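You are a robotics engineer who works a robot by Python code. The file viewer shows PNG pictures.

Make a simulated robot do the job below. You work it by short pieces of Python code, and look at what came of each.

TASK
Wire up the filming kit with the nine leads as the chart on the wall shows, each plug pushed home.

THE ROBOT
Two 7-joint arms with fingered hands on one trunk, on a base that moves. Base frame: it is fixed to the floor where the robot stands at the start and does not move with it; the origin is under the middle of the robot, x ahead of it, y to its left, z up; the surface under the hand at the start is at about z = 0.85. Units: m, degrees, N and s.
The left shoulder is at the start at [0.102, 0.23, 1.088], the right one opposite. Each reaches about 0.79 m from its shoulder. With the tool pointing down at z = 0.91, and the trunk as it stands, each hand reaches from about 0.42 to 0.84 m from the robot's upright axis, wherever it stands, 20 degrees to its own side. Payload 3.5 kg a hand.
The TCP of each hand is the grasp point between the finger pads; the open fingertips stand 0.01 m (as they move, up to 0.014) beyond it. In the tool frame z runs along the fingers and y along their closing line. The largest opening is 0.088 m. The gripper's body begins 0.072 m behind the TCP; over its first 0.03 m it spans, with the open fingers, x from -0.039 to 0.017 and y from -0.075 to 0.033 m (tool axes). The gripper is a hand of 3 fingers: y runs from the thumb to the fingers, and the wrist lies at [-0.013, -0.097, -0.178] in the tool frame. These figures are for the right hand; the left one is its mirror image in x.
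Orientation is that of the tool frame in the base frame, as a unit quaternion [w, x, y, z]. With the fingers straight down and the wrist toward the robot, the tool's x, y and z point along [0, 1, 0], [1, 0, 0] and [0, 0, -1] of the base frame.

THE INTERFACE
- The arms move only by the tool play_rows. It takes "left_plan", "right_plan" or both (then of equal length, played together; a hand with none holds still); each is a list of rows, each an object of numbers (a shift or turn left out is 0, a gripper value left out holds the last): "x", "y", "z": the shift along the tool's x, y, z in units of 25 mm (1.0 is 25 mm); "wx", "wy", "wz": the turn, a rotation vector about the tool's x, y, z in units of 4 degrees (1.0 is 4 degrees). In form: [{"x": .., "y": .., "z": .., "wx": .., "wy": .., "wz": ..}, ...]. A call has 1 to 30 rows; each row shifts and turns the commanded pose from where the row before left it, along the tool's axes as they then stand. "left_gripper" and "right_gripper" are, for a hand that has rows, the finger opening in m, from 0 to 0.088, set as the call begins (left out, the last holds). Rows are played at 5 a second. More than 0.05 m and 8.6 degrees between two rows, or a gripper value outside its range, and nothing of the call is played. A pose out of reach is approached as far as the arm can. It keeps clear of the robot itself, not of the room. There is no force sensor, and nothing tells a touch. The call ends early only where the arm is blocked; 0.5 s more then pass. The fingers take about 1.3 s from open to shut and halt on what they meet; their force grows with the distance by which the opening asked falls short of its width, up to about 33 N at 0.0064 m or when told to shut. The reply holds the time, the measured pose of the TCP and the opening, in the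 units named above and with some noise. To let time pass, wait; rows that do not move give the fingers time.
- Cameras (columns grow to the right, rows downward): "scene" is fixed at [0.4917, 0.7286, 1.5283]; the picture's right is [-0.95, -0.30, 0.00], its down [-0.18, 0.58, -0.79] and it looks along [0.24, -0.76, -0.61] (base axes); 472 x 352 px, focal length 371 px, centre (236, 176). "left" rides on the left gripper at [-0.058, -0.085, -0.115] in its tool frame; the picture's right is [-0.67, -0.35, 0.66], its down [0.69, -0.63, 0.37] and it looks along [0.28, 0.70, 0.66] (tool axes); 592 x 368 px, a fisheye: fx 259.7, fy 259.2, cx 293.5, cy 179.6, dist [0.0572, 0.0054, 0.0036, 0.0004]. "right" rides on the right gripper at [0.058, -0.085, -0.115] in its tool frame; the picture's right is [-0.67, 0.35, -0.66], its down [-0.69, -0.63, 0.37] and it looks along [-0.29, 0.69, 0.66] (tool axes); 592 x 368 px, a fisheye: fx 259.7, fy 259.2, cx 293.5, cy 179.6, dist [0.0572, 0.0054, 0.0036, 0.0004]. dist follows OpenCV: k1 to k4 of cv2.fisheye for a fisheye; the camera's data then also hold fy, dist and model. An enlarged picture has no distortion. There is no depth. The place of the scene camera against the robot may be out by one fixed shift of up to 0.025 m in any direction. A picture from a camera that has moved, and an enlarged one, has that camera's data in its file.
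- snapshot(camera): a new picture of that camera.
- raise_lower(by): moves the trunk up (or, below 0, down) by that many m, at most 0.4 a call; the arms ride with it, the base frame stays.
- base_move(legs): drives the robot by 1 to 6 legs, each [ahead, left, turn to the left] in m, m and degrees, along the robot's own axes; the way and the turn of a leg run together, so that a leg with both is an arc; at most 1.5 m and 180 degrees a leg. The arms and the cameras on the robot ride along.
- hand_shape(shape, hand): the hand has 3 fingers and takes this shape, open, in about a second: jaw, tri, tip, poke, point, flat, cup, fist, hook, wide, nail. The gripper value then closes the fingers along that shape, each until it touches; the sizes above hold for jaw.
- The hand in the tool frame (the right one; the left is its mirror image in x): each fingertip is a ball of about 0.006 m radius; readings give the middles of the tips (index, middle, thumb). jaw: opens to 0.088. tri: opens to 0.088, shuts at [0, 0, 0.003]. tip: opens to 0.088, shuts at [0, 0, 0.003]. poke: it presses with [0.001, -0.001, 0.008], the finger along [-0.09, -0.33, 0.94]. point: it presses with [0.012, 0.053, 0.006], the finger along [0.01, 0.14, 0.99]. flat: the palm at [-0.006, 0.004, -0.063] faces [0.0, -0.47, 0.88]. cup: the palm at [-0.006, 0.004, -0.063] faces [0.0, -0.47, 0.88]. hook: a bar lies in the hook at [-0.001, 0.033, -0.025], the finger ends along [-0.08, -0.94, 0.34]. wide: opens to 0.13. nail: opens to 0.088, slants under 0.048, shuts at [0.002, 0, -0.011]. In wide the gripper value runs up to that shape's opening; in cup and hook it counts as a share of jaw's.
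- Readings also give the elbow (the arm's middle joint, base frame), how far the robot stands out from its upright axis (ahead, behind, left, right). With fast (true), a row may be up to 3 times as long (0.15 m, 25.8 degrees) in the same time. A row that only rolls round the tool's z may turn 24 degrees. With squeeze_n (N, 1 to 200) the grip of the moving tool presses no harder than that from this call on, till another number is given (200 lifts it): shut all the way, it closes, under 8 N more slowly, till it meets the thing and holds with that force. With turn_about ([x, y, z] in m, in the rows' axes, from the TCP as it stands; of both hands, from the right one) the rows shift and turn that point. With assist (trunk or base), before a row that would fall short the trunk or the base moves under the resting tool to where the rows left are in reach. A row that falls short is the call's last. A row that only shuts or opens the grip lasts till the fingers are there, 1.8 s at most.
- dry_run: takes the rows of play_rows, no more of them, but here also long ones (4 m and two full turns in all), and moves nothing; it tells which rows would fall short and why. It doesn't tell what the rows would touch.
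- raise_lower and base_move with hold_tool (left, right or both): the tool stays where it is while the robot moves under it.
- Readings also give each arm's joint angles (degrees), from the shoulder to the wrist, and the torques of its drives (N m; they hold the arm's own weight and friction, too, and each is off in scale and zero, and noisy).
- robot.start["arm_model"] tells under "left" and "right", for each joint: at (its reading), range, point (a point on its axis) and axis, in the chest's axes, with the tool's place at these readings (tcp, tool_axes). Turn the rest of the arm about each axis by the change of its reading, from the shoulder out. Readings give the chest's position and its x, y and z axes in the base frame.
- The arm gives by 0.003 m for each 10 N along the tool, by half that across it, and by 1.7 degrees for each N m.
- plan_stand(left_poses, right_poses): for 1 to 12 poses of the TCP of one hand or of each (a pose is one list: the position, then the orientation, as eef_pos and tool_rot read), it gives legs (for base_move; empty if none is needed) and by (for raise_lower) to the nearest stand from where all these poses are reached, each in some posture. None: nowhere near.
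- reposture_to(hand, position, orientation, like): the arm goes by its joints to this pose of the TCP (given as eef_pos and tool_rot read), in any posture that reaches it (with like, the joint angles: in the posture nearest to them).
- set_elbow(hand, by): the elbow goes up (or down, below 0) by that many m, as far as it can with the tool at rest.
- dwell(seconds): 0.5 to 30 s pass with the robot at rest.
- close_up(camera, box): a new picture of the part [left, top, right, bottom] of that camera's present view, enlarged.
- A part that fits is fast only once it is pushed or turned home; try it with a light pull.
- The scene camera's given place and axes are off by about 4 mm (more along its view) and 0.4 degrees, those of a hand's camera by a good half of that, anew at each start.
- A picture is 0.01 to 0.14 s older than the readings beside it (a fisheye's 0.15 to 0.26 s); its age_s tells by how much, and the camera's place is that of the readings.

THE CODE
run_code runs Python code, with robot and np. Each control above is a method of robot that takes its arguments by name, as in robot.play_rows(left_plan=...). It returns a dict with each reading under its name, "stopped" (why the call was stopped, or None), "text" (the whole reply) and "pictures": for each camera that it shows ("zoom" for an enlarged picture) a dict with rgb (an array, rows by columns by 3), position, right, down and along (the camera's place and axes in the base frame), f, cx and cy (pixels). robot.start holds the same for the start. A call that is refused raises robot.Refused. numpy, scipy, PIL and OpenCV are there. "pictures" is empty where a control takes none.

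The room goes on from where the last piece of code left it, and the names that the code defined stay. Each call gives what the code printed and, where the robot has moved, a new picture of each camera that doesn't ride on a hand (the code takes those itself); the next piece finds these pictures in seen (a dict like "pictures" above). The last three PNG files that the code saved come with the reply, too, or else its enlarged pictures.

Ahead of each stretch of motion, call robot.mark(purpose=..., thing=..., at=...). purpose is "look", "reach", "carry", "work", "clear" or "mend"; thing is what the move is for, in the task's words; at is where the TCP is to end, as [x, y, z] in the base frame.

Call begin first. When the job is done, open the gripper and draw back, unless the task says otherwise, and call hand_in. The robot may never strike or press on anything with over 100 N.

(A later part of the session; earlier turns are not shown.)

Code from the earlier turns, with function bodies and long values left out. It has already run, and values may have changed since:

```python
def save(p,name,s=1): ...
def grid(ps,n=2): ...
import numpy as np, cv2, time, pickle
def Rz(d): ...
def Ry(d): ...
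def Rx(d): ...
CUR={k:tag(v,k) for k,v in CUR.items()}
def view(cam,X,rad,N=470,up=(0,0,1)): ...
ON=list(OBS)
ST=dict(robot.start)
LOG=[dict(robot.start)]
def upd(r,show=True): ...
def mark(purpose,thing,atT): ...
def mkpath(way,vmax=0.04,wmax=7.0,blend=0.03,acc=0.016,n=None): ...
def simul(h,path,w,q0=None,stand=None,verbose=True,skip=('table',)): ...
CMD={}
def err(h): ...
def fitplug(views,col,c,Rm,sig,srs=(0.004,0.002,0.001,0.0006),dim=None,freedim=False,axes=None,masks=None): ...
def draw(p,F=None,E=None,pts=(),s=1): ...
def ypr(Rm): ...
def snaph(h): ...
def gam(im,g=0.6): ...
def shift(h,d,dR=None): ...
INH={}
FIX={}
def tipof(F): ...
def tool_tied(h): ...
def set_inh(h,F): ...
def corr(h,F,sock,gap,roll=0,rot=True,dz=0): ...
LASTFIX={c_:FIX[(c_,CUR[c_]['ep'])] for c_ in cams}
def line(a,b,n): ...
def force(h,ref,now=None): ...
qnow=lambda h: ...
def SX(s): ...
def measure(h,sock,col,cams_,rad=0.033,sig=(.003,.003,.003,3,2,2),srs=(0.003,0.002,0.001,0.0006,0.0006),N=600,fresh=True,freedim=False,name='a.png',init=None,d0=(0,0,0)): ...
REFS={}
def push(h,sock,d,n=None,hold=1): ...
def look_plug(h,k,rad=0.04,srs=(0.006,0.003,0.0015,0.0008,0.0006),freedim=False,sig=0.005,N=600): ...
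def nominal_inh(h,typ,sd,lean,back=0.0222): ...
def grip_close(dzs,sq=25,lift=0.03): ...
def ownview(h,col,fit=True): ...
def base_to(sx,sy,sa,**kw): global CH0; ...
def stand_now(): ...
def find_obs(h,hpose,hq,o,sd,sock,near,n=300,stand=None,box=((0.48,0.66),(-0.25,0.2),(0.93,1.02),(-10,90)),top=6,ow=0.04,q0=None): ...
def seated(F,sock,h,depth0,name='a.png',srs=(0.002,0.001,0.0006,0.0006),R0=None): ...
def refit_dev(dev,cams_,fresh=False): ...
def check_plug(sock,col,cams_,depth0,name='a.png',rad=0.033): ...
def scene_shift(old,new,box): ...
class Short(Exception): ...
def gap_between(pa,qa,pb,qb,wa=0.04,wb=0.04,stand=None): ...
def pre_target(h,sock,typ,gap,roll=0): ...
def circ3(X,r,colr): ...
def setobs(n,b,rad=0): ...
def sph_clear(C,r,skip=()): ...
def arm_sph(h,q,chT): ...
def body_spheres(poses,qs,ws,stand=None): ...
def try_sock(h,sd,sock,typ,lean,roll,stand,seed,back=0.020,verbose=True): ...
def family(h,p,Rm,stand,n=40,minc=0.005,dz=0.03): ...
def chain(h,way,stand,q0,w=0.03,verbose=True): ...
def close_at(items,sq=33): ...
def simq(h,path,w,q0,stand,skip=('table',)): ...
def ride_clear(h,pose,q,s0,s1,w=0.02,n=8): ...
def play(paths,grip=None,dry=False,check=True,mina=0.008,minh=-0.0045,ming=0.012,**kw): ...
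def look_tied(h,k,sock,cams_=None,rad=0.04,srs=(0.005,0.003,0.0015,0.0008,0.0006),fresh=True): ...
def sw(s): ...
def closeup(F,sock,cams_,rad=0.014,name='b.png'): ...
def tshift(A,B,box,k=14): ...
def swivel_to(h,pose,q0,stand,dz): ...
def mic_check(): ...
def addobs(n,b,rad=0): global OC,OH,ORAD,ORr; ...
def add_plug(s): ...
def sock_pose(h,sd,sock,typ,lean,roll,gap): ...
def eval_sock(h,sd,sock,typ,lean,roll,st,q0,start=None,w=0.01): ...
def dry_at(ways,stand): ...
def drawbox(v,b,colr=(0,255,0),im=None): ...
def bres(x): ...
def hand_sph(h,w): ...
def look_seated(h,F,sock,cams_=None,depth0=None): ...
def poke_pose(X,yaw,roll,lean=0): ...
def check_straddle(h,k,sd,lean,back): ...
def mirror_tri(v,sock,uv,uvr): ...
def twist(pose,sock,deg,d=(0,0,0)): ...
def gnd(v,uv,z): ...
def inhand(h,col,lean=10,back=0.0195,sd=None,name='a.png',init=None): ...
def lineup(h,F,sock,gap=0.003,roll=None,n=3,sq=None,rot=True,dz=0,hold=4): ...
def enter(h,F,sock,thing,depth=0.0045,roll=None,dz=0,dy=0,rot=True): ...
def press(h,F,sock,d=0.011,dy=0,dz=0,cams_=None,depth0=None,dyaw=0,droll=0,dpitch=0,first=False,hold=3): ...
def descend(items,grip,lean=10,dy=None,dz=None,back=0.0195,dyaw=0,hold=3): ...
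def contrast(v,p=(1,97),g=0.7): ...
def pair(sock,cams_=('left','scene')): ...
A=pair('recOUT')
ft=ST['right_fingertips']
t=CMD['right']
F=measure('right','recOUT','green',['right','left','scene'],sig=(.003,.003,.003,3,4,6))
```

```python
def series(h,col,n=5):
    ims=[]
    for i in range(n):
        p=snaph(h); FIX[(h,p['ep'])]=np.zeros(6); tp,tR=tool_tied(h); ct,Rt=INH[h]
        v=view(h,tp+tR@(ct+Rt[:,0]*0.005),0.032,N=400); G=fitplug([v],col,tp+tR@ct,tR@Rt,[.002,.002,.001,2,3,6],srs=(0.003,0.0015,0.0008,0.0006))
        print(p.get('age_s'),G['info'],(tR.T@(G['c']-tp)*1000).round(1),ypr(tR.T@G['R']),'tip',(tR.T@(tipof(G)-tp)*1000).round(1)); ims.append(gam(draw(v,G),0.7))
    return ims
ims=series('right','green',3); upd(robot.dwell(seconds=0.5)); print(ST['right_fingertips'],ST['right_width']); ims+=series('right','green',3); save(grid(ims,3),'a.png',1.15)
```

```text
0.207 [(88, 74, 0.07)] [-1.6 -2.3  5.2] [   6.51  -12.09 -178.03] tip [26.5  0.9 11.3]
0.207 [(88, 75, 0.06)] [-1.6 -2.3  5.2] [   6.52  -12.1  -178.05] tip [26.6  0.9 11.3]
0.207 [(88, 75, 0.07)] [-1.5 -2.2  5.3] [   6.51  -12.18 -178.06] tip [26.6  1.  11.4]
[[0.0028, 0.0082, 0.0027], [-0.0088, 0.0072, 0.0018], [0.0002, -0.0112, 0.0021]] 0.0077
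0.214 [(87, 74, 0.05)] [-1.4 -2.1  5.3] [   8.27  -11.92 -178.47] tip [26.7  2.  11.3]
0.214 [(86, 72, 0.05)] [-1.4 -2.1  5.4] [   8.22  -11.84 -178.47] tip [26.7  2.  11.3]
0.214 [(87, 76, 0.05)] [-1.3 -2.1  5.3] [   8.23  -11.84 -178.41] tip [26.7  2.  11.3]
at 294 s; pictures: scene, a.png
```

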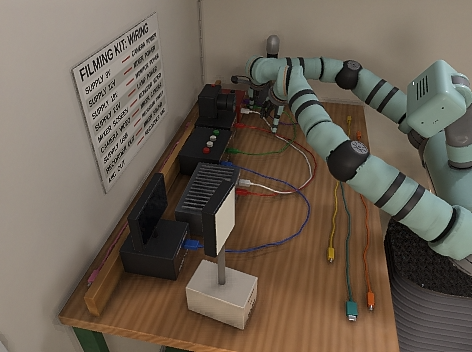

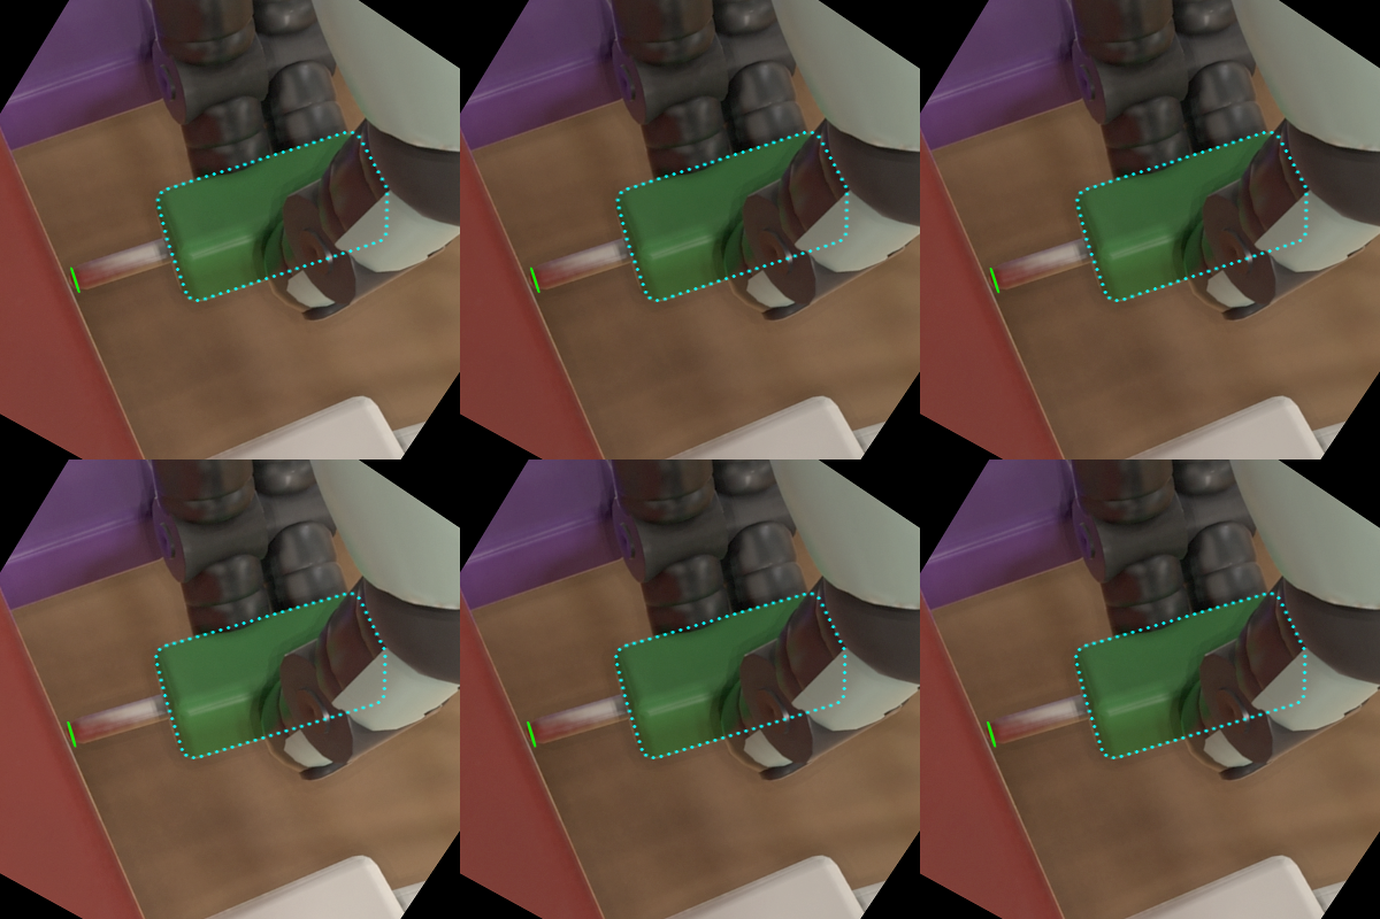

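```python
G,_=inhand('right','green',init=(np.array([-.0014,-.0021,.0053]),Rz(8.2)@Ry(-11.9)@Rx(-178.4)))
LASTFIX['scene']=np.array([-.0005,0,.0003,0,0,0]); LASTFIX['right']=np.array([.005,-.006,.001,0,0,0]); FIX.pop(('right',CUR['right']['ep']))
F=measure('right','recOUT','green',['right','left','scene'],sig=(.003,.003,.003,2,1.5,1.5),srs=(0.004,0.003,0.002,0.001,0.0006,0.0006)); closeup(F,'recOUT',['right','left','scene'])
```

```text
right [(102, 85, 0.07)] nominal [-1.4 -2.1  5.3] [   8.2  -11.9 -178.4] in tool [-1.4 -1.8  5.7] [   8.21  -12.03 -178.39] w 0.0077
  NOT TIED right
  tie left [] 32 patches [ 3.  -1.2 -0.3] [ 0.08 -0.01  0.09] rms 0.29
  tie scene [] 5 patches [-0.3 -1.2  0.1] [-0.02  0.02  0.  ] rms 0.27
  sigma tip mm [0.22 0.3  0.21] deg [0.7 0.3 0.4] fix {'left': [3.1, -1.2, -0.3], 'right': [1.7, -2.4, 1.1], 'scene': [-0.5, -0.1, 0.6]}
tip-socket mm [-4.01 -5.04 -3.77] ypr [-9.04  6.    4.98] [(109, 86, 0.07), (85, 81, 0.07), (108, 94, 0.11)] D [29.9 12.7 12.4] in tool [-1.3 -2.   5.5] [   9.41  -13.11 -177.44]
at 294 s; pictures: a.png, b.png
```

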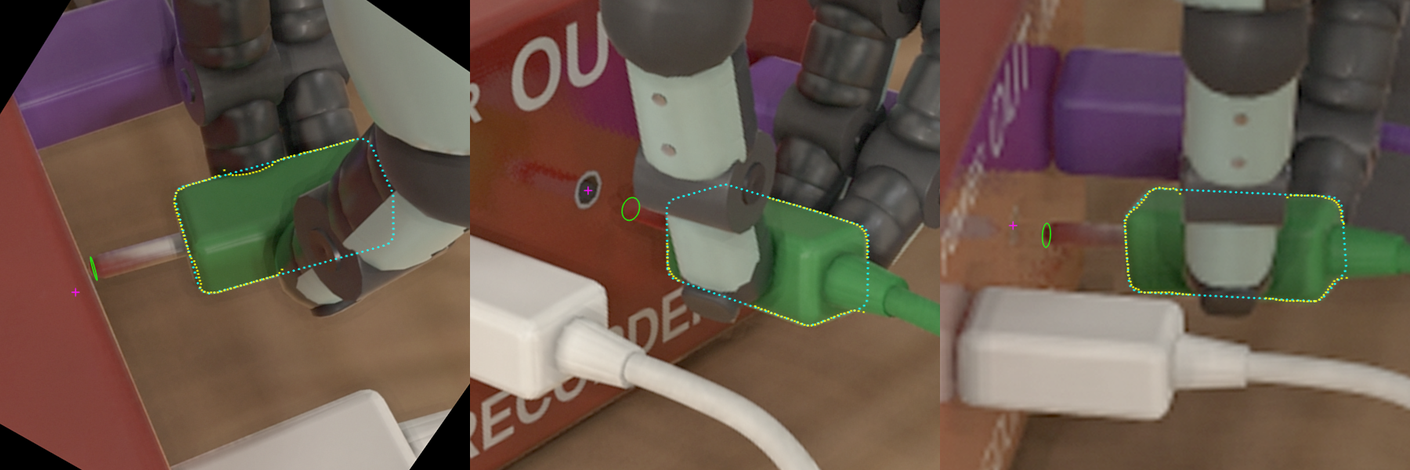

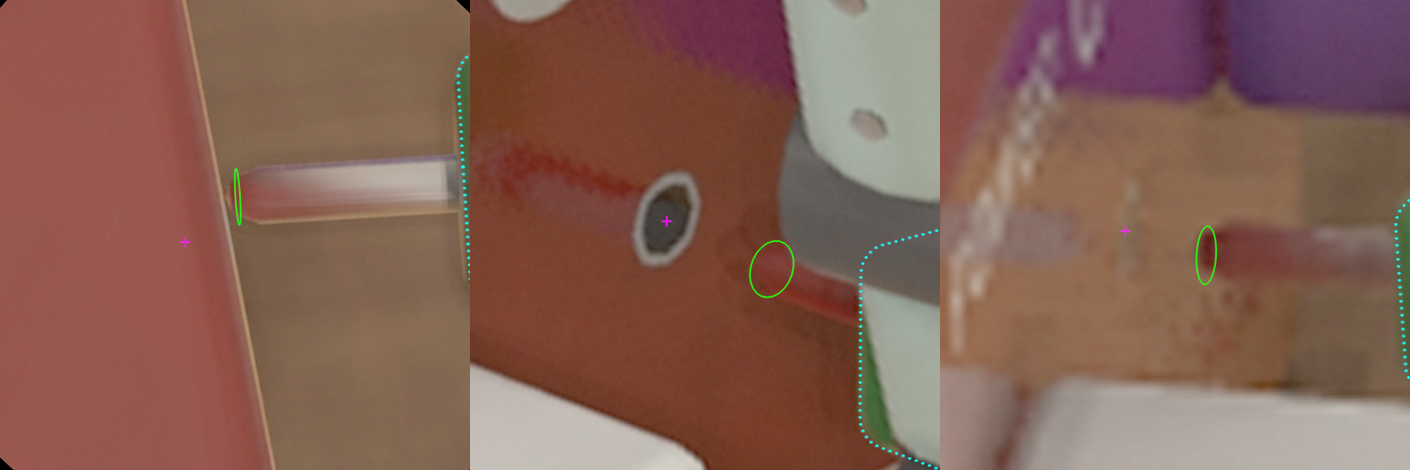

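```python
t=corr('right',F,'recOUT',0.003,roll=5); simul('right',line(CMD['right'],t,3)+[(t[0]+[0.017,0,0],t[1])],0.008,skip=('table','rec'))
lineup('right',F,'recOUT',0.003,n=3)
LASTFIX['right']=np.array([.003,-.005,.002,0,0,0])
F=measure('right','recOUT','green',['right','left','scene'],sig=(.003,.003,.003,2,2,2),srs=(0.004,0.003,0.002,0.001,0.0006,0.0006)); closeup(F,'recOUT',['right','left','scene']); print(ST['right_fingertips'])
```

```text
right 4 rows; hand (0.0051, 'p_recMIC', 13, 3) arm (0.0657, 'camL2', 15, 0) ikerr 0.0 margin (28, 7, 0) q [ 128.   66.  -99.   60.  106. -104.  138.] elbow [ 0.432 -0.538  1.049]
w 0.0075
  tie right [] 23 patches [ 1.6 -3.6 -3.3] [ 0.05 -0.01  0.09] rms 0.29
  tie left [] 28 patches [ 3.3 -0.6 -0.9] [ 0.   -0.03  0.06] rms 0.17
  NOT TIED scene
  sigma tip mm [0.07 0.21 0.19] deg [0.7 0.3 0.4] fix {'left': [3.2, -0.6, -0.8], 'right': [1.6, -3.6, -3.4], 'scene': [-0.9, 1.7, 1.8]}
tip-socket mm [-2.32  2.55  0.89] ypr [ 4.67 -0.71  4.99] [(107, 81, 0.13), (95, 90, 0.06), (105, 97, 0.08)] D [29.9 12.7 12.4] in tool [-0.4 -3.9  3. ] [   4.35  -12.6  -176.53]
[[0.0053, 0.0074, 0.0026], [-0.0089, 0.0077, 0.0036], [-0.0019, -0.011, 0.0019]]
at 296 s; pictures: scene, a.png, b.png
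```

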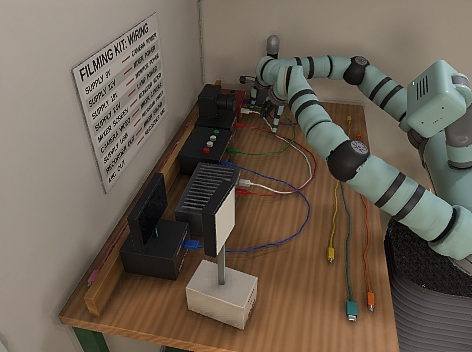

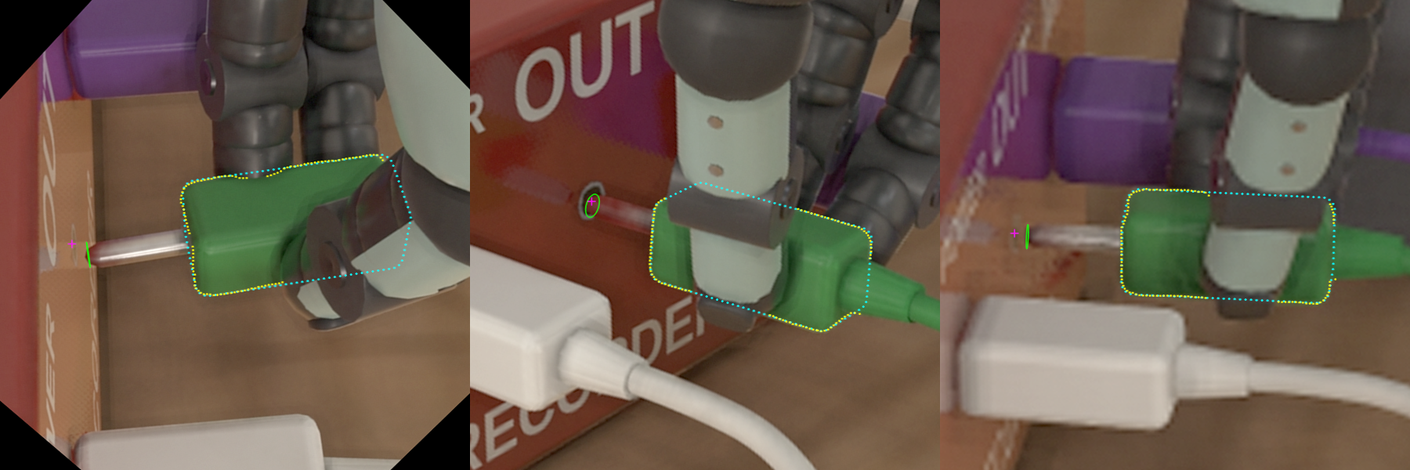

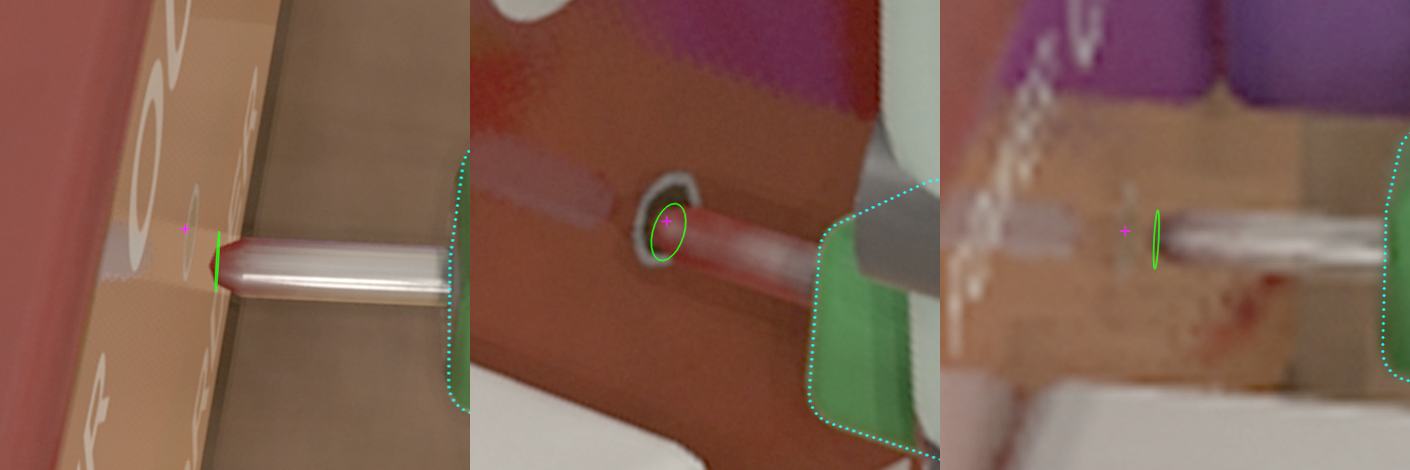

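```python
set_inh('right',F); REFS['right']=LOG[-1]
t1=corr('right',F,'recOUT',0.0018,roll=5,rot=False); t1=shift('right',Rz(0.3)@[0.0003,-0.0024,-0.0008]); t2=(t1[0]+[0.0055,0,0],t1[1])
play({'right':[t1,t1]+line(t1,t2,2)+[t2]*3},check=False); print(force('right',REFS['right']),ST['right_fingertips'])
F=measure('right','recOUT','green',['right','left','scene'],sig=(.003,.003,.003,2,3,4),srs=(0.004,0.003,0.002,0.001,0.0006,0.0006)); closeup(F,'recOUT',['right','left','scene'])
```

```text
[ 5.  -0.8 -0.4] [[0.0053, 0.0074, 0.0026], [-0.0089, 0.0077, 0.0036], [-0.0019, -0.011, 0.0019]]
  tie right [] 1 patches [ 1.6 -2.4  1.3] [-0.03 -0.02  0.01] rms 0.11
  tie left [] 27 patches [ 2.4 -1.4 -1.6] [-0.01 -0.    0.03] rms 0.15
  NOT TIED scene
  sigma tip mm [0.1  0.24 0.19] deg [0.7 0.3 0.4] fix {'left': [2.5, -1.5, -1.6], 'right': [2.0, -3.9, -1.8], 'scene': [-1.2, 1.8, 2.1]}
tip-socket mm [1.79 0.   0.12] ypr [4.   0.96 4.78] [(105, 93, 0.11), (95, 90, 0.06), (101, 95, 0.07)] D [29.9 12.7 12.4] in tool [-0.6 -4.1  2.9] [   4.85  -14.3  -176.84]
at 297 s; pictures: scene, a.png, b.png
```

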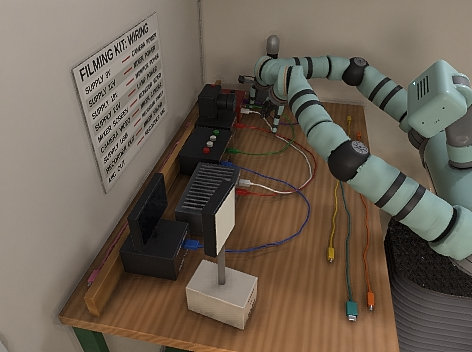

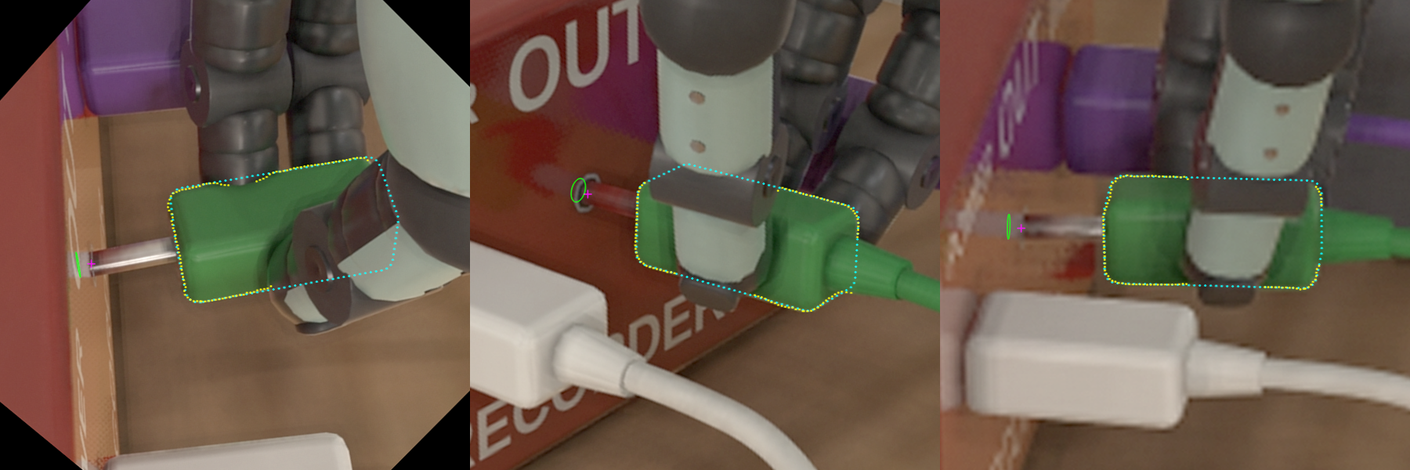

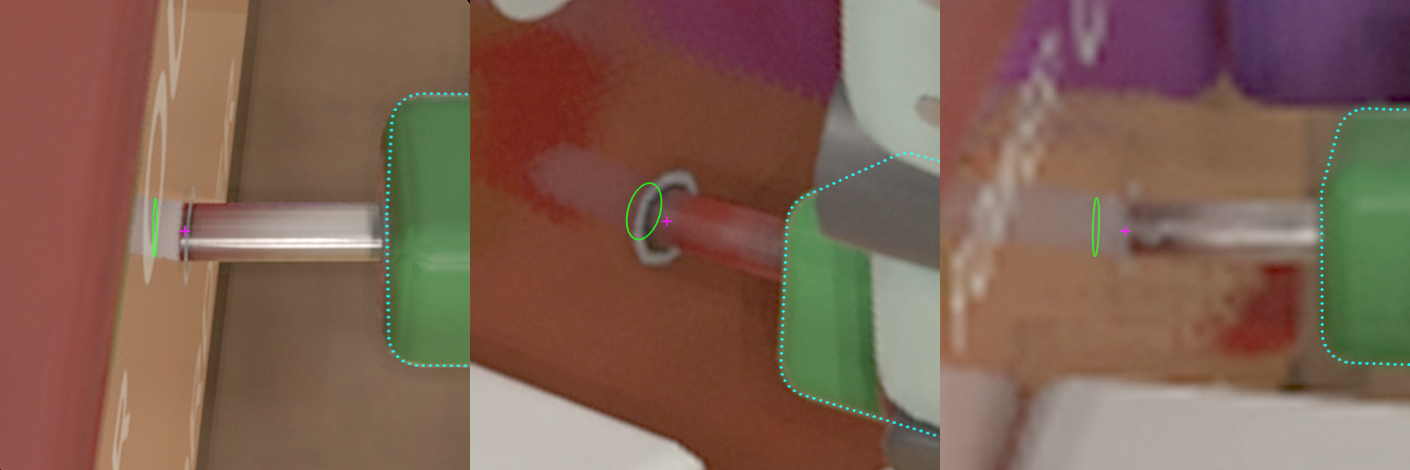

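```python
set_inh('right',F)
t1=corr('right',F,'recOUT',-0.0018,roll=4.8,rot=True); t2=(t1[0]+[0.006,0,0],t1[1])
play({'right':line(CMD['right'],t1,2)+line(t1,t2,3)+[t2]*3},check=False); print(force('right',REFS['right']),ST['right_fingertips'])
F=measure('right','recOUT','green',['right','left','scene'],sig=(.003,.003,.003,2,3,4),srs=(0.004,0.003,0.002,0.001,0.0006,0.0006))
```

```text
[ 4.4 -1.9 -0.3] [[0.0025, 0.0085, 0.0033], [-0.0094, 0.0077, 0.003], [-0.0019, -0.011, 0.0019]]
  NOT TIED right
  tie left [] 23 patches [ 2.3 -0.9 -1.6] [-0.01  0.    0.03] rms 0.17
  tie scene [] 1 patches [-0.4 -0.3  0.4] [-0.02  0.   -0.01] rms 0.01
  sigma tip mm [0.31 0.41 0.25] deg [0.7 0.3 0.5] fix {'left': [2.4, -1.0, -1.7], 'right': [2.6, -3.5, 1.5], 'scene': [-1.2, 3.5, 2.4]}
tip-socket mm [6.82 0.75 0.4 ] ypr [-0.17 -0.53  4.31] [(105, 84, 0.1), (87, 84, 0.05), (104, 98, 0.11)] D [29.9 12.7 12.4] in tool [-2.3 -3.2  4.4] [   5.7   -13.59 -177.34]
at 299 s; pictures: scene, a.png
```

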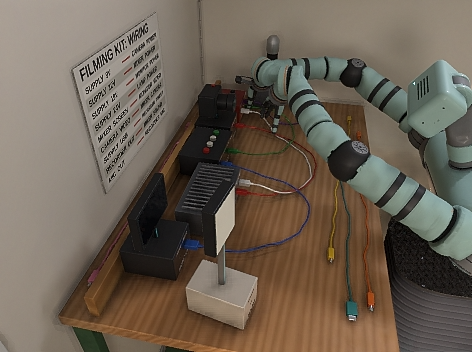

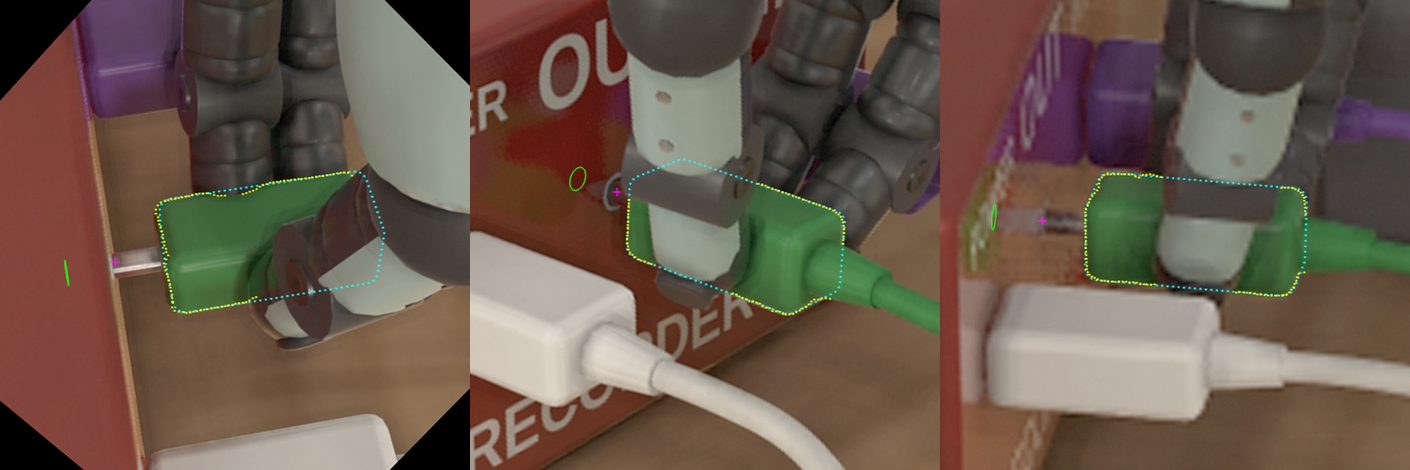

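```python
set_inh('right',F); a_=CMD['right']; b_=(a_[0]+Rz(0.3)@[0.0102,-0.0003,0],a_[1])
play({'right':line(a_,b_,5)+[b_]*3},{'right':0.0},check=False,squeeze_n=22); print(force('right',REFS['right']),ST['right_fingertips'],ST['right_width'])
LASTFIX['scene']=np.array([-.0005,0,.0003,0,0,0])
G=look_seated('right',F,'recOUT',['left','scene'],depth0=0.013); closeup(G,'recOUT',['right','left','scene'],rad=0.018)
```

```text
[10.6 -0.2 -0.3] [[0.0006, 0.0079, 0.0034], [-0.0101, 0.0066, 0.0034], [-0.0031, -0.0109, 0.0016]] 0.0064
  tie left [] 21 patches [ 0.7 -1.2 -1.5] [-0.03  0.02  0.  ] rms 0.14
  tie scene [] 1 patches [-0.4 -0.3  0.4] [-0.02  0.   -0.01] rms 0.01
tip-socket mm [13.2  -0.07 -0.11] ypr [-0.81  1.29  4.75] [(95, 94, 0.08), (105, 87, 0.1)] D [29.9 12.7 12.4] in tool [-4.9 -3.4  2.6] [   6.38  -15.31 -176.98]
at 301 s; pictures: scene, a.png, b.png
```

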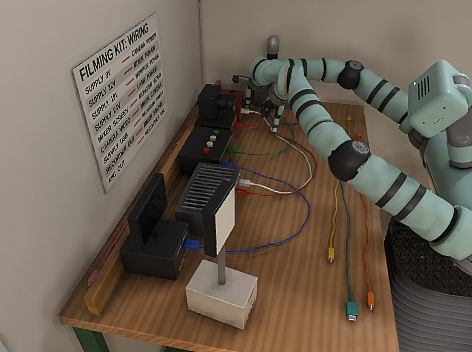

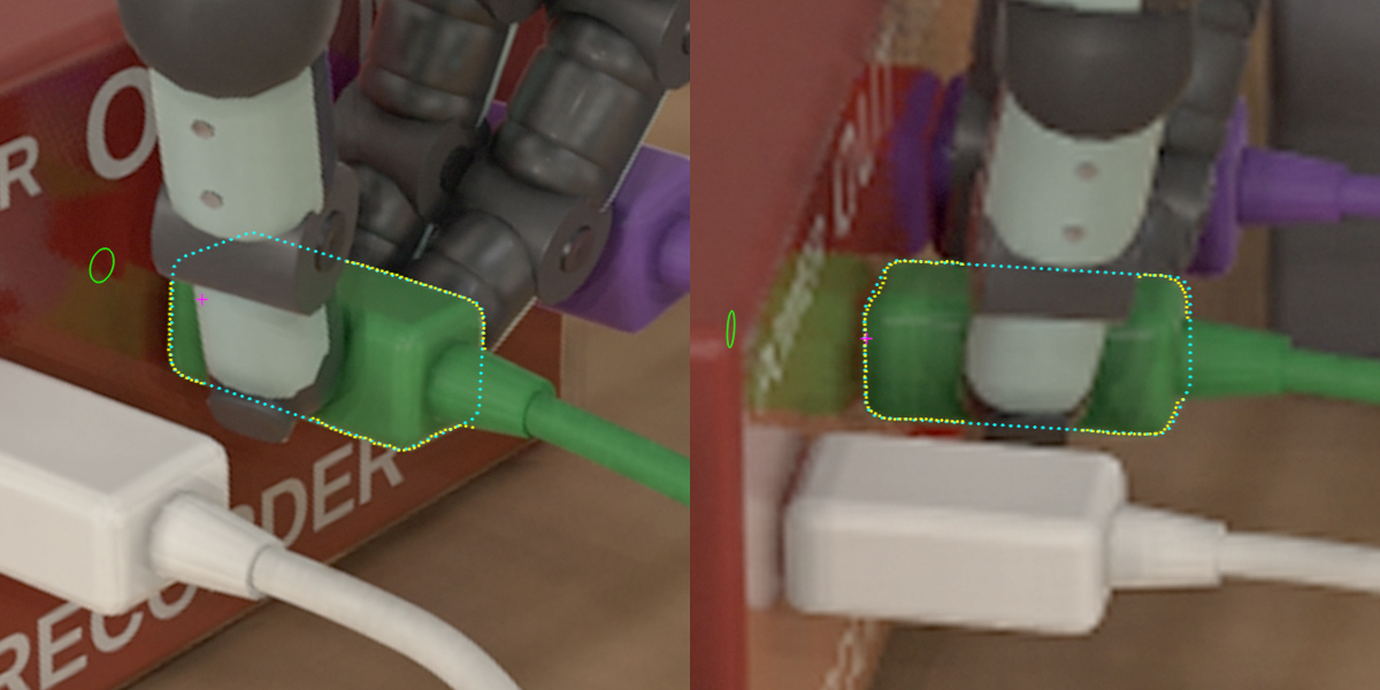

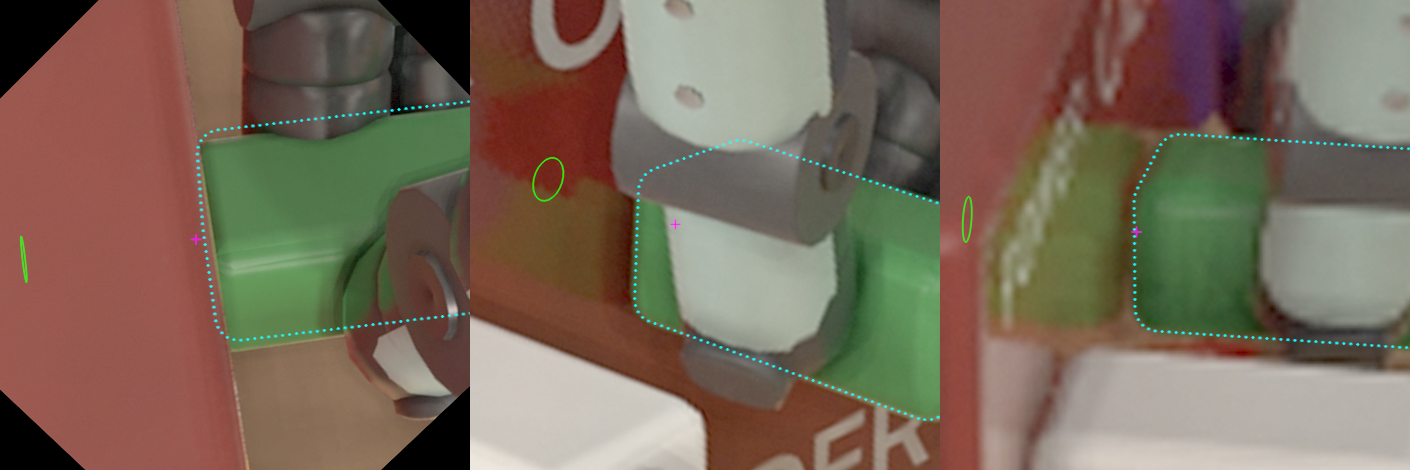

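```python
G=press('right',G if 'c' in G else F,'recOUT',0.0022,dz=-0.0003,cams_=['left','scene'],depth0=0.0137); closeup(G,'recOUT',['right','left','scene'],rad=0.018)
```

```text
force [17.7  0.2 -0.6] w 0.006
  tie left [] 21 patches [ 1.8 -1.9 -1.1] [-0.03 -0.04  0.02] rms 0.18
  NOT TIED scene
tip-socket mm [13.74  0.25 -0.45] ypr [1.16 1.19 3.95] [(94, 87, 0.1), (100, 59, 0.23)] D [29.9 12.7 12.4] in tool [-3.8 -3.9  3.4] [   3.97  -15.42 -177.11]
at 302 s; pictures: scene, a.png, b.png
```

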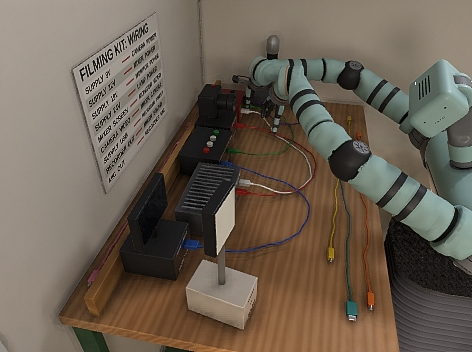

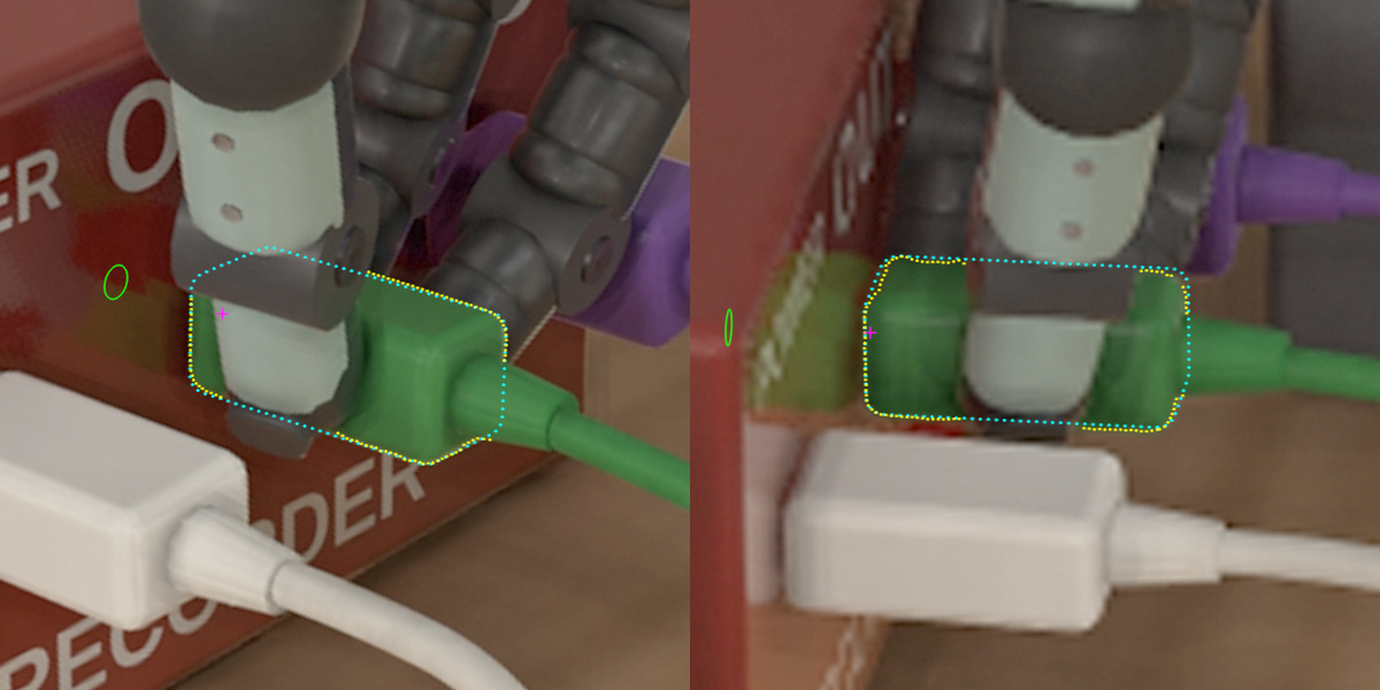

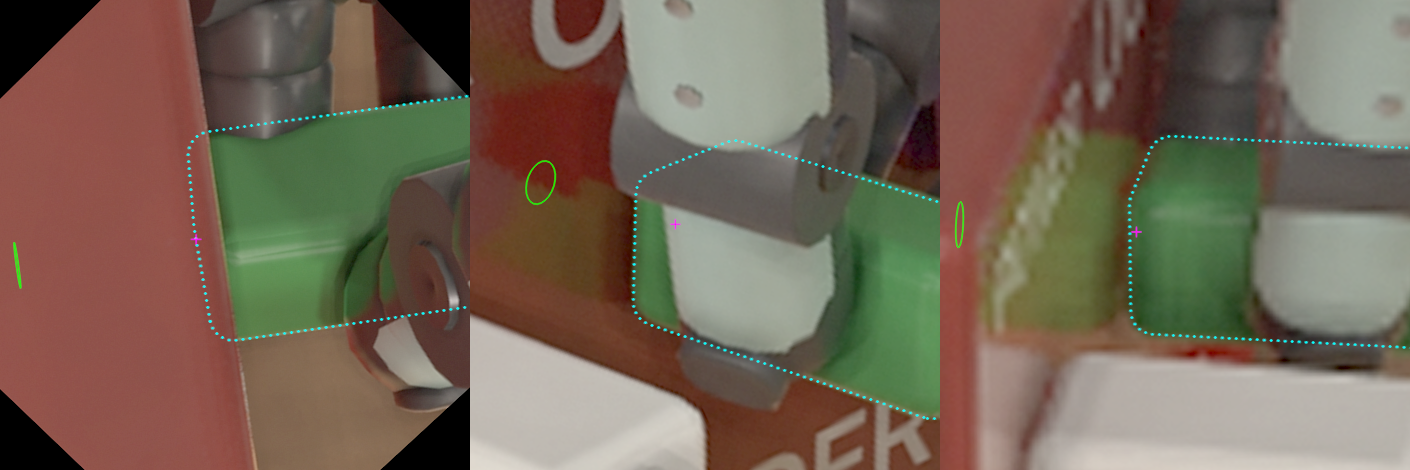

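```python
push('right','recOUT',-0.0088,n=3,hold=3); print(ST['right_fingertips'])
LASTFIX['scene']=np.array([-.0005,0,.0003,0,0,0])
G=look_seated('right',G,'recOUT',['left','scene'],depth0=0.0137)
```

```text
force [-3.5  1.6 -1.9] err [-0.2  0.1  1. ]
[[0.0084, 0.0084, 0.0033], [-0.0095, 0.0055, 0.0016], [-0.0002, -0.0124, 0.0024]]
  tie left [] 21 patches [ 0.9 -1.5 -1.1] [-0.02 -0.02  0.04] rms 0.16
  tie scene [] 1 patches [-0.4 -0.3  0.4] [-0.02  0.01 -0.01] rms 0.01
tip-socket mm [13.23 -0.26 -0.07] ypr [-2.05  0.09  1.83] [(89, 87, 0.11), (106, 88, 0.14)] D [29.9 12.7 12.4] in tool [-1.6 -4.   2.6] [  7.28 -14.56 179.89]
at 304 s; pictures: scene, a.png
```

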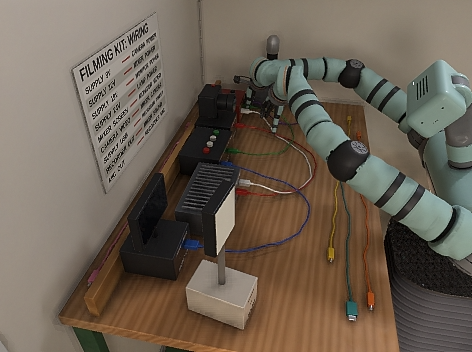

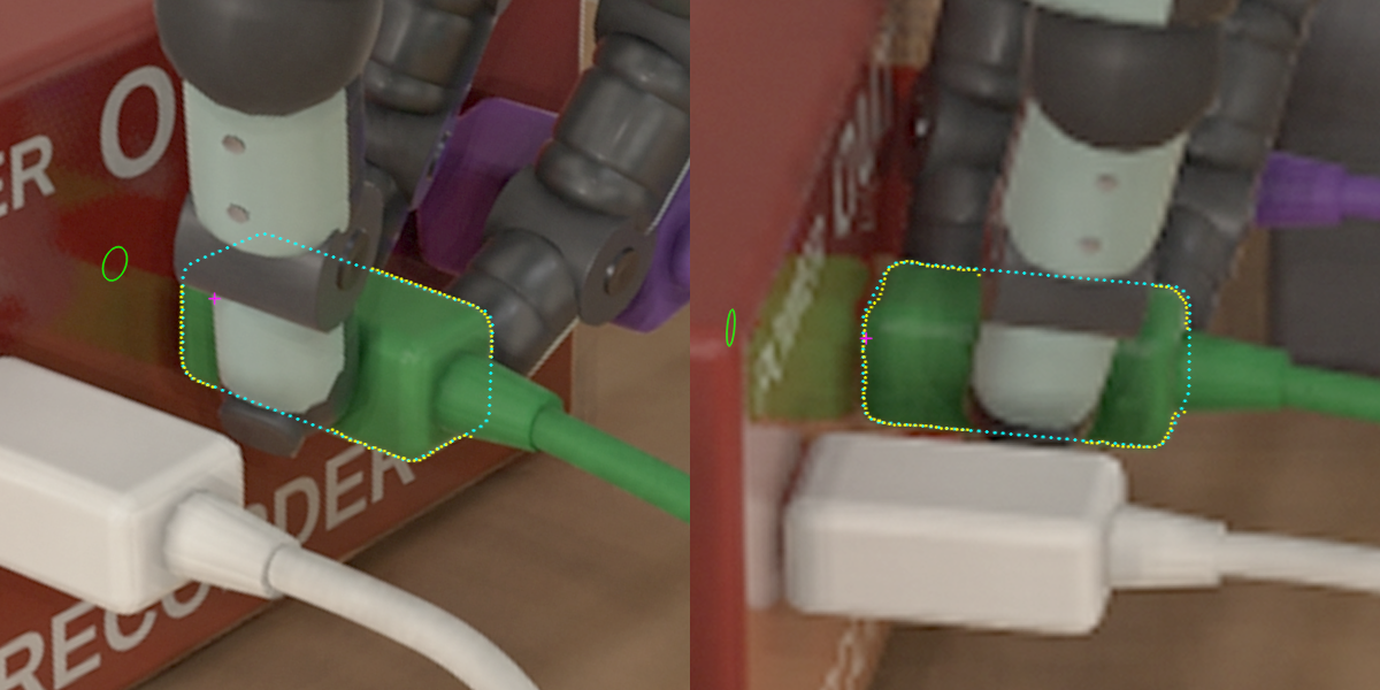

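```python
add_plug('recOUT'); qL=qnow('left'); qR=qnow('right')
qWR=np.radians([107,45,-42,58,130,-109,-29.])
for st in [(0.058,-0.1,-6),(0.058,-0.15,-12),(0.058,-0.15,0)]:
    for lean,roll in [(10,0),(12,0),(15,0),(12,8)]:
        eval_sock('left','L','camVIDEO','hd',lean,0,st,qL) if roll==0 else None
    eval_sock('left','L','mxCAMERA','hd',10,0,st,qL)
    eval_sock('right','R','mxCAMERA','hd',10,0,st,qWR)
    for lean in (12,15,17): eval_sock('right','R','camVIDEO','hd',lean,0,st,qWR)
```

```text
lL camVIDEO lean 10 roll 0 (0.058, -0.1, -6) face 0.0046 hand (0.0053, 'camL2', 19) arm (0.0595, 'table', 2) e 0.0835 mg 17 [126.   4. -61.  19. 122. -80. -26.] [ 0.49 -0.05  0.99]
lL camVIDEO lean 12 roll 0 (0.058, -0.1, -6) face 0.0047 hand (0.0066, 'p_camPOWER', 1) arm (0.0598, 'table', 2) e 0.0783 mg 17 [126.   4. -61.  19. 120. -78. -26.] [ 0.49 -0.05  0.99]
lL camVIDEO lean 15 roll 0 (0.058, -0.1, -6) face 0.0048 hand (0.0064, 'p_camPOWER', 1) arm (0.0602, 'table', 2) e 0.0705 mg 17 [126.   4. -61.  19. 117. -76. -28.] [ 0.49 -0.05  0.99]
lL mxCAMERA lean 10 roll 0 (0.058, -0.1, -6) face 0.0047 hand (0.0107, 'p_mxSOUND', 25) arm (0.065, 'table', 1) e 0.0256 mg 9 [127.  11. -63.  19. 131. -85. -30.] [ 0.51 -0.02  1.  ]
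rR mxCAMERA lean 10 roll 0 (0.058, -0.1, -6) face 0.0047 hand (0.0045, 'p_mxSOUND', 1) arm (0.0345, 'camL2', 15) e 0.0 mg 29 [ 110.   41.  -41.   45.  134. -110.  -32.] [ 0.48 -0.44  0.97]
rR camVIDEO lean 12 roll 0 (0.058, -0.1, -6) face 0.0047 hand (0.0039, 'camL', 22) arm (0.0451, 'camL2', 15) e 0.0001 mg 25 [ 113.   42.  -39.   28.  136. -118.  -45.] [ 0.48 -0.44  0.99]
rR camVIDEO lean 15 roll 0 (0.058, -0.1, -6) face 0.0048 hand (0.0085, 'camL', 22) arm (0.0489, 'table', 3) e 0.0 mg 28 [ 109.   45.  -37.   37.  135. -114.  -44.] [ 0.47 -0.46  0.97]
rR camVIDEO lean 17 roll 0 (0.058, -0.1, -6) face 0.0049 hand (0.0115, 'camL', 22) arm (0.0454, 'table', 3) e 0.0 mg 29 [ 107.   47.  -36.   42.  133. -112.  -45.] [ 0.47 -0.47  0.97]
lL camVIDEO lean 10 roll 0 (0.058, -0.15, -12) face 0.0046 hand (0.0053, 'camL2', 19) arm (0.0581, 'table', 1) e 0.0189 mg 2 [129.   9. -62.   4. 131. -87. -34.] [ 0.5  -0.13  1.01]
lL camVIDEO lean 12 roll 0 (0.058, -0.15, -12) face 0.0047 hand (0.0066, 'p_camPOWER', 1) arm (0.0568, 'table', 1) e 0.013 mg 2 [129.   9. -61.   4. 129. -85. -35.] [ 0.5  -0.13  1.01]
lL camVIDEO lean 15 roll 0 (0.058, -0.15, -12) face 0.0048 hand (0.0064, 'p_camPOWER', 1) arm (0.0558, 'table', 1) e 0.0018 mg 18 [126.  15. -62.  20. 123. -80. -29.] [ 0.52 -0.1   1.01]
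lL mxCAMERA lean 10 roll 0 (0.058, -0.15, -12) face 0.0047 hand (0.0107, 'p_mxSOUND', 25) arm (0.0522, 'table', 1) e 0.0 mg 36 [119.  36. -63.  51. 128. -84. -18.] [0.56 0.01 1.  ]
rR mxCAMERA lean 10 roll 0 (0.058, -0.15, -12) face 0.0047 hand (0.0045, 'p_mxSOUND', 1) arm (0.0346, 'camL2', 15) e 0.0024 mg 19 [ 121.   21.  -42.   21.  129. -107.  -41.] [ 0.47 -0.41  1.  ]
rR camVIDEO lean 12 roll 0 (0.058, -0.15, -12) face 0.0047 hand (0.0039, 'camL', 22) arm (0.0473, 'camL2', 15) e 0.014 mg 4 [ 124.   23.  -39.    6.  130. -114.  -54.] [ 0.46 -0.42  1.02]
rR camVIDEO lean 15 roll 0 (0.058, -0.15, -12) face 0.0048 hand (0.0085, 'camL', 22) arm (0.049, 'camL2', 15) e 0.0044 mg 14 [ 120.   26.  -39.   16.  129. -110.  -53.] [ 0.46 -0.44  1.  ]
rR camVIDEO lean 17 roll 0 (0.058, -0.15, -12) face 0.0049 hand (0.0115, 'camL', 22) arm (0.0518, 'camL2', 15) e 0.0001 mg 26 [ 116.   30.  -38.   28.  128. -107.  -49.] [ 0.46 -0.47  0.99]
lL camVIDEO lean 10 roll 0 (0.058, -0.15, 0) face 0.0046 hand (0.0053, 'camL2', 19) arm (0.0619, 'table', 2) e 0.0841 mg 17 [126.   2. -59.  19. 123. -81. -28.] [ 0.48 -0.06  0.99]
lL camVIDEO lean 12 roll 0 (0.058, -0.15, 0) face 0.0047 hand (0.0066, 'p_camPOWER', 1) arm (0.0622, 'table', 2) e 0.0787 mg 17 [126.   2. -59.  19. 122. -79. -29.] [ 0.48 -0.07  0.99]
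lL camVIDEO lean 15 roll 0 (0.058, -0.15, 0) face 0.0048 hand (0.0064, 'p_camPOWER', 1) arm (0.0627, 'table', 2) e 0.0706 mg 17 [127.   1. -59.  19. 119. -77. -31.] [ 0.48 -0.07  0.99]
lL mxCAMERA lean 10 roll 0 (0.058, -0.15, 0) face 0.0047 hand (0.0107, 'p_mxSOUND', 25) arm (0.0725, 'table', 2) e 0.0309 mg 1 [131.   2. -59.   3. 134. -90. -40.] [ 0.47 -0.07  1.01]
rR mxCAMERA lean 10 roll 0 (0.058, -0.15, 0) face 0.0047 hand (0.0045, 'p_mxSOUND', 1) arm (0.0345, 'camL2', 15) e 0.0 mg 31 [ 105.   49.  -40.   59.  132. -106.  -24.] [ 0.5  -0.49  0.96]
rR camVIDEO lean 12 roll 0 (0.058, -0.15, 0) face 0.0047 hand (0.0039, 'camL', 22) arm (0.0432, 'table', 2) e 0.0 mg 26 [ 104.   53.  -37.   51.  137. -113.  -34.] [ 0.49 -0.51  0.96]
rR camVIDEO lean 15 roll 0 (0.058, -0.15, 0) face 0.0048 hand (0.0085, 'camL', 22) arm (0.0403, 'table', 3) e 0.0 mg 29 [ 101.   55.  -36.   56.  134. -109.  -35.] [ 0.48 -0.52  0.95]
rR camVIDEO lean 17 roll 0 (0.058, -0.15, 0) face 0.0049 hand (0.0115, 'camL', 22) arm (0.038, 'table', 3) e 0.0 mg 30 [ 100.   56.  -35.   59.  133. -107.  -36.] [ 0.48 -0.53  0.95]
at 304 s; pictures: none, as the robot has not moved
```

```python
cR=CMD['right']; rel=(cR[0]+[0.001,0.001,0],cR[1]); up=(cR[0]+[-0.035,0.004,0.062],cR[1])
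pR=[rel,rel]+mkpath([rel,(rel[0]+[-0.004,0.0005,0.035],rel[1]),up],vmax=0.03)+[up]*3
nm=ON.index('p_recOUT') if 'p_recOUT' in ON else None
qu=simul('right',pR,0.019,skip=('table','p_recOUT'))
mark('clear','green lead, left plug',up[0]); play({'right':pR},{'right':0.02},minh=-0.006)
LASTFIX['scene']=np.array([-.0005,0,.0003,0,0,0])
G=check_plug('recOUT','green',['left','scene'],0.0137)
save(np.hstack([contrast(view(c_,SX('recOUT')-[0.012,0,0],0.055,N=700),(0.5,99.5),0.7) for c_ in ('left','scene')]),'b.png',1)
```

```text
right 10 rows; hand (0.0011, 'p_recMIC', 13, 0) arm (0.0634, 'camL2', 15, 0) ikerr 0.0001 margin (24, 7, 6) q [ 136.   70. -100.   67.  114. -117.  148.] elbow [ 0.408 -0.55   1.079]
  tie left [] 38 patches [ 0.8 -1.9 -1.2] [-0.08 -0.    0.1 ] rms 0.13
  tie scene [] 1 patches [-0.4 -0.3  0.4] [-0.02  0.   -0.01] rms 0.01
tip-socket mm [13.61 -0.67 -0.07] ypr [-3.09  0.66 -0.12] [(155, 153, 0.06), (160, 128, 0.12)] D [29.9 12.7 12.4] in tool [-1.1 -4.1  2.4] [  8.38 -15.09 177.67]
at 306 s; pictures: scene, a.png, b.png
```

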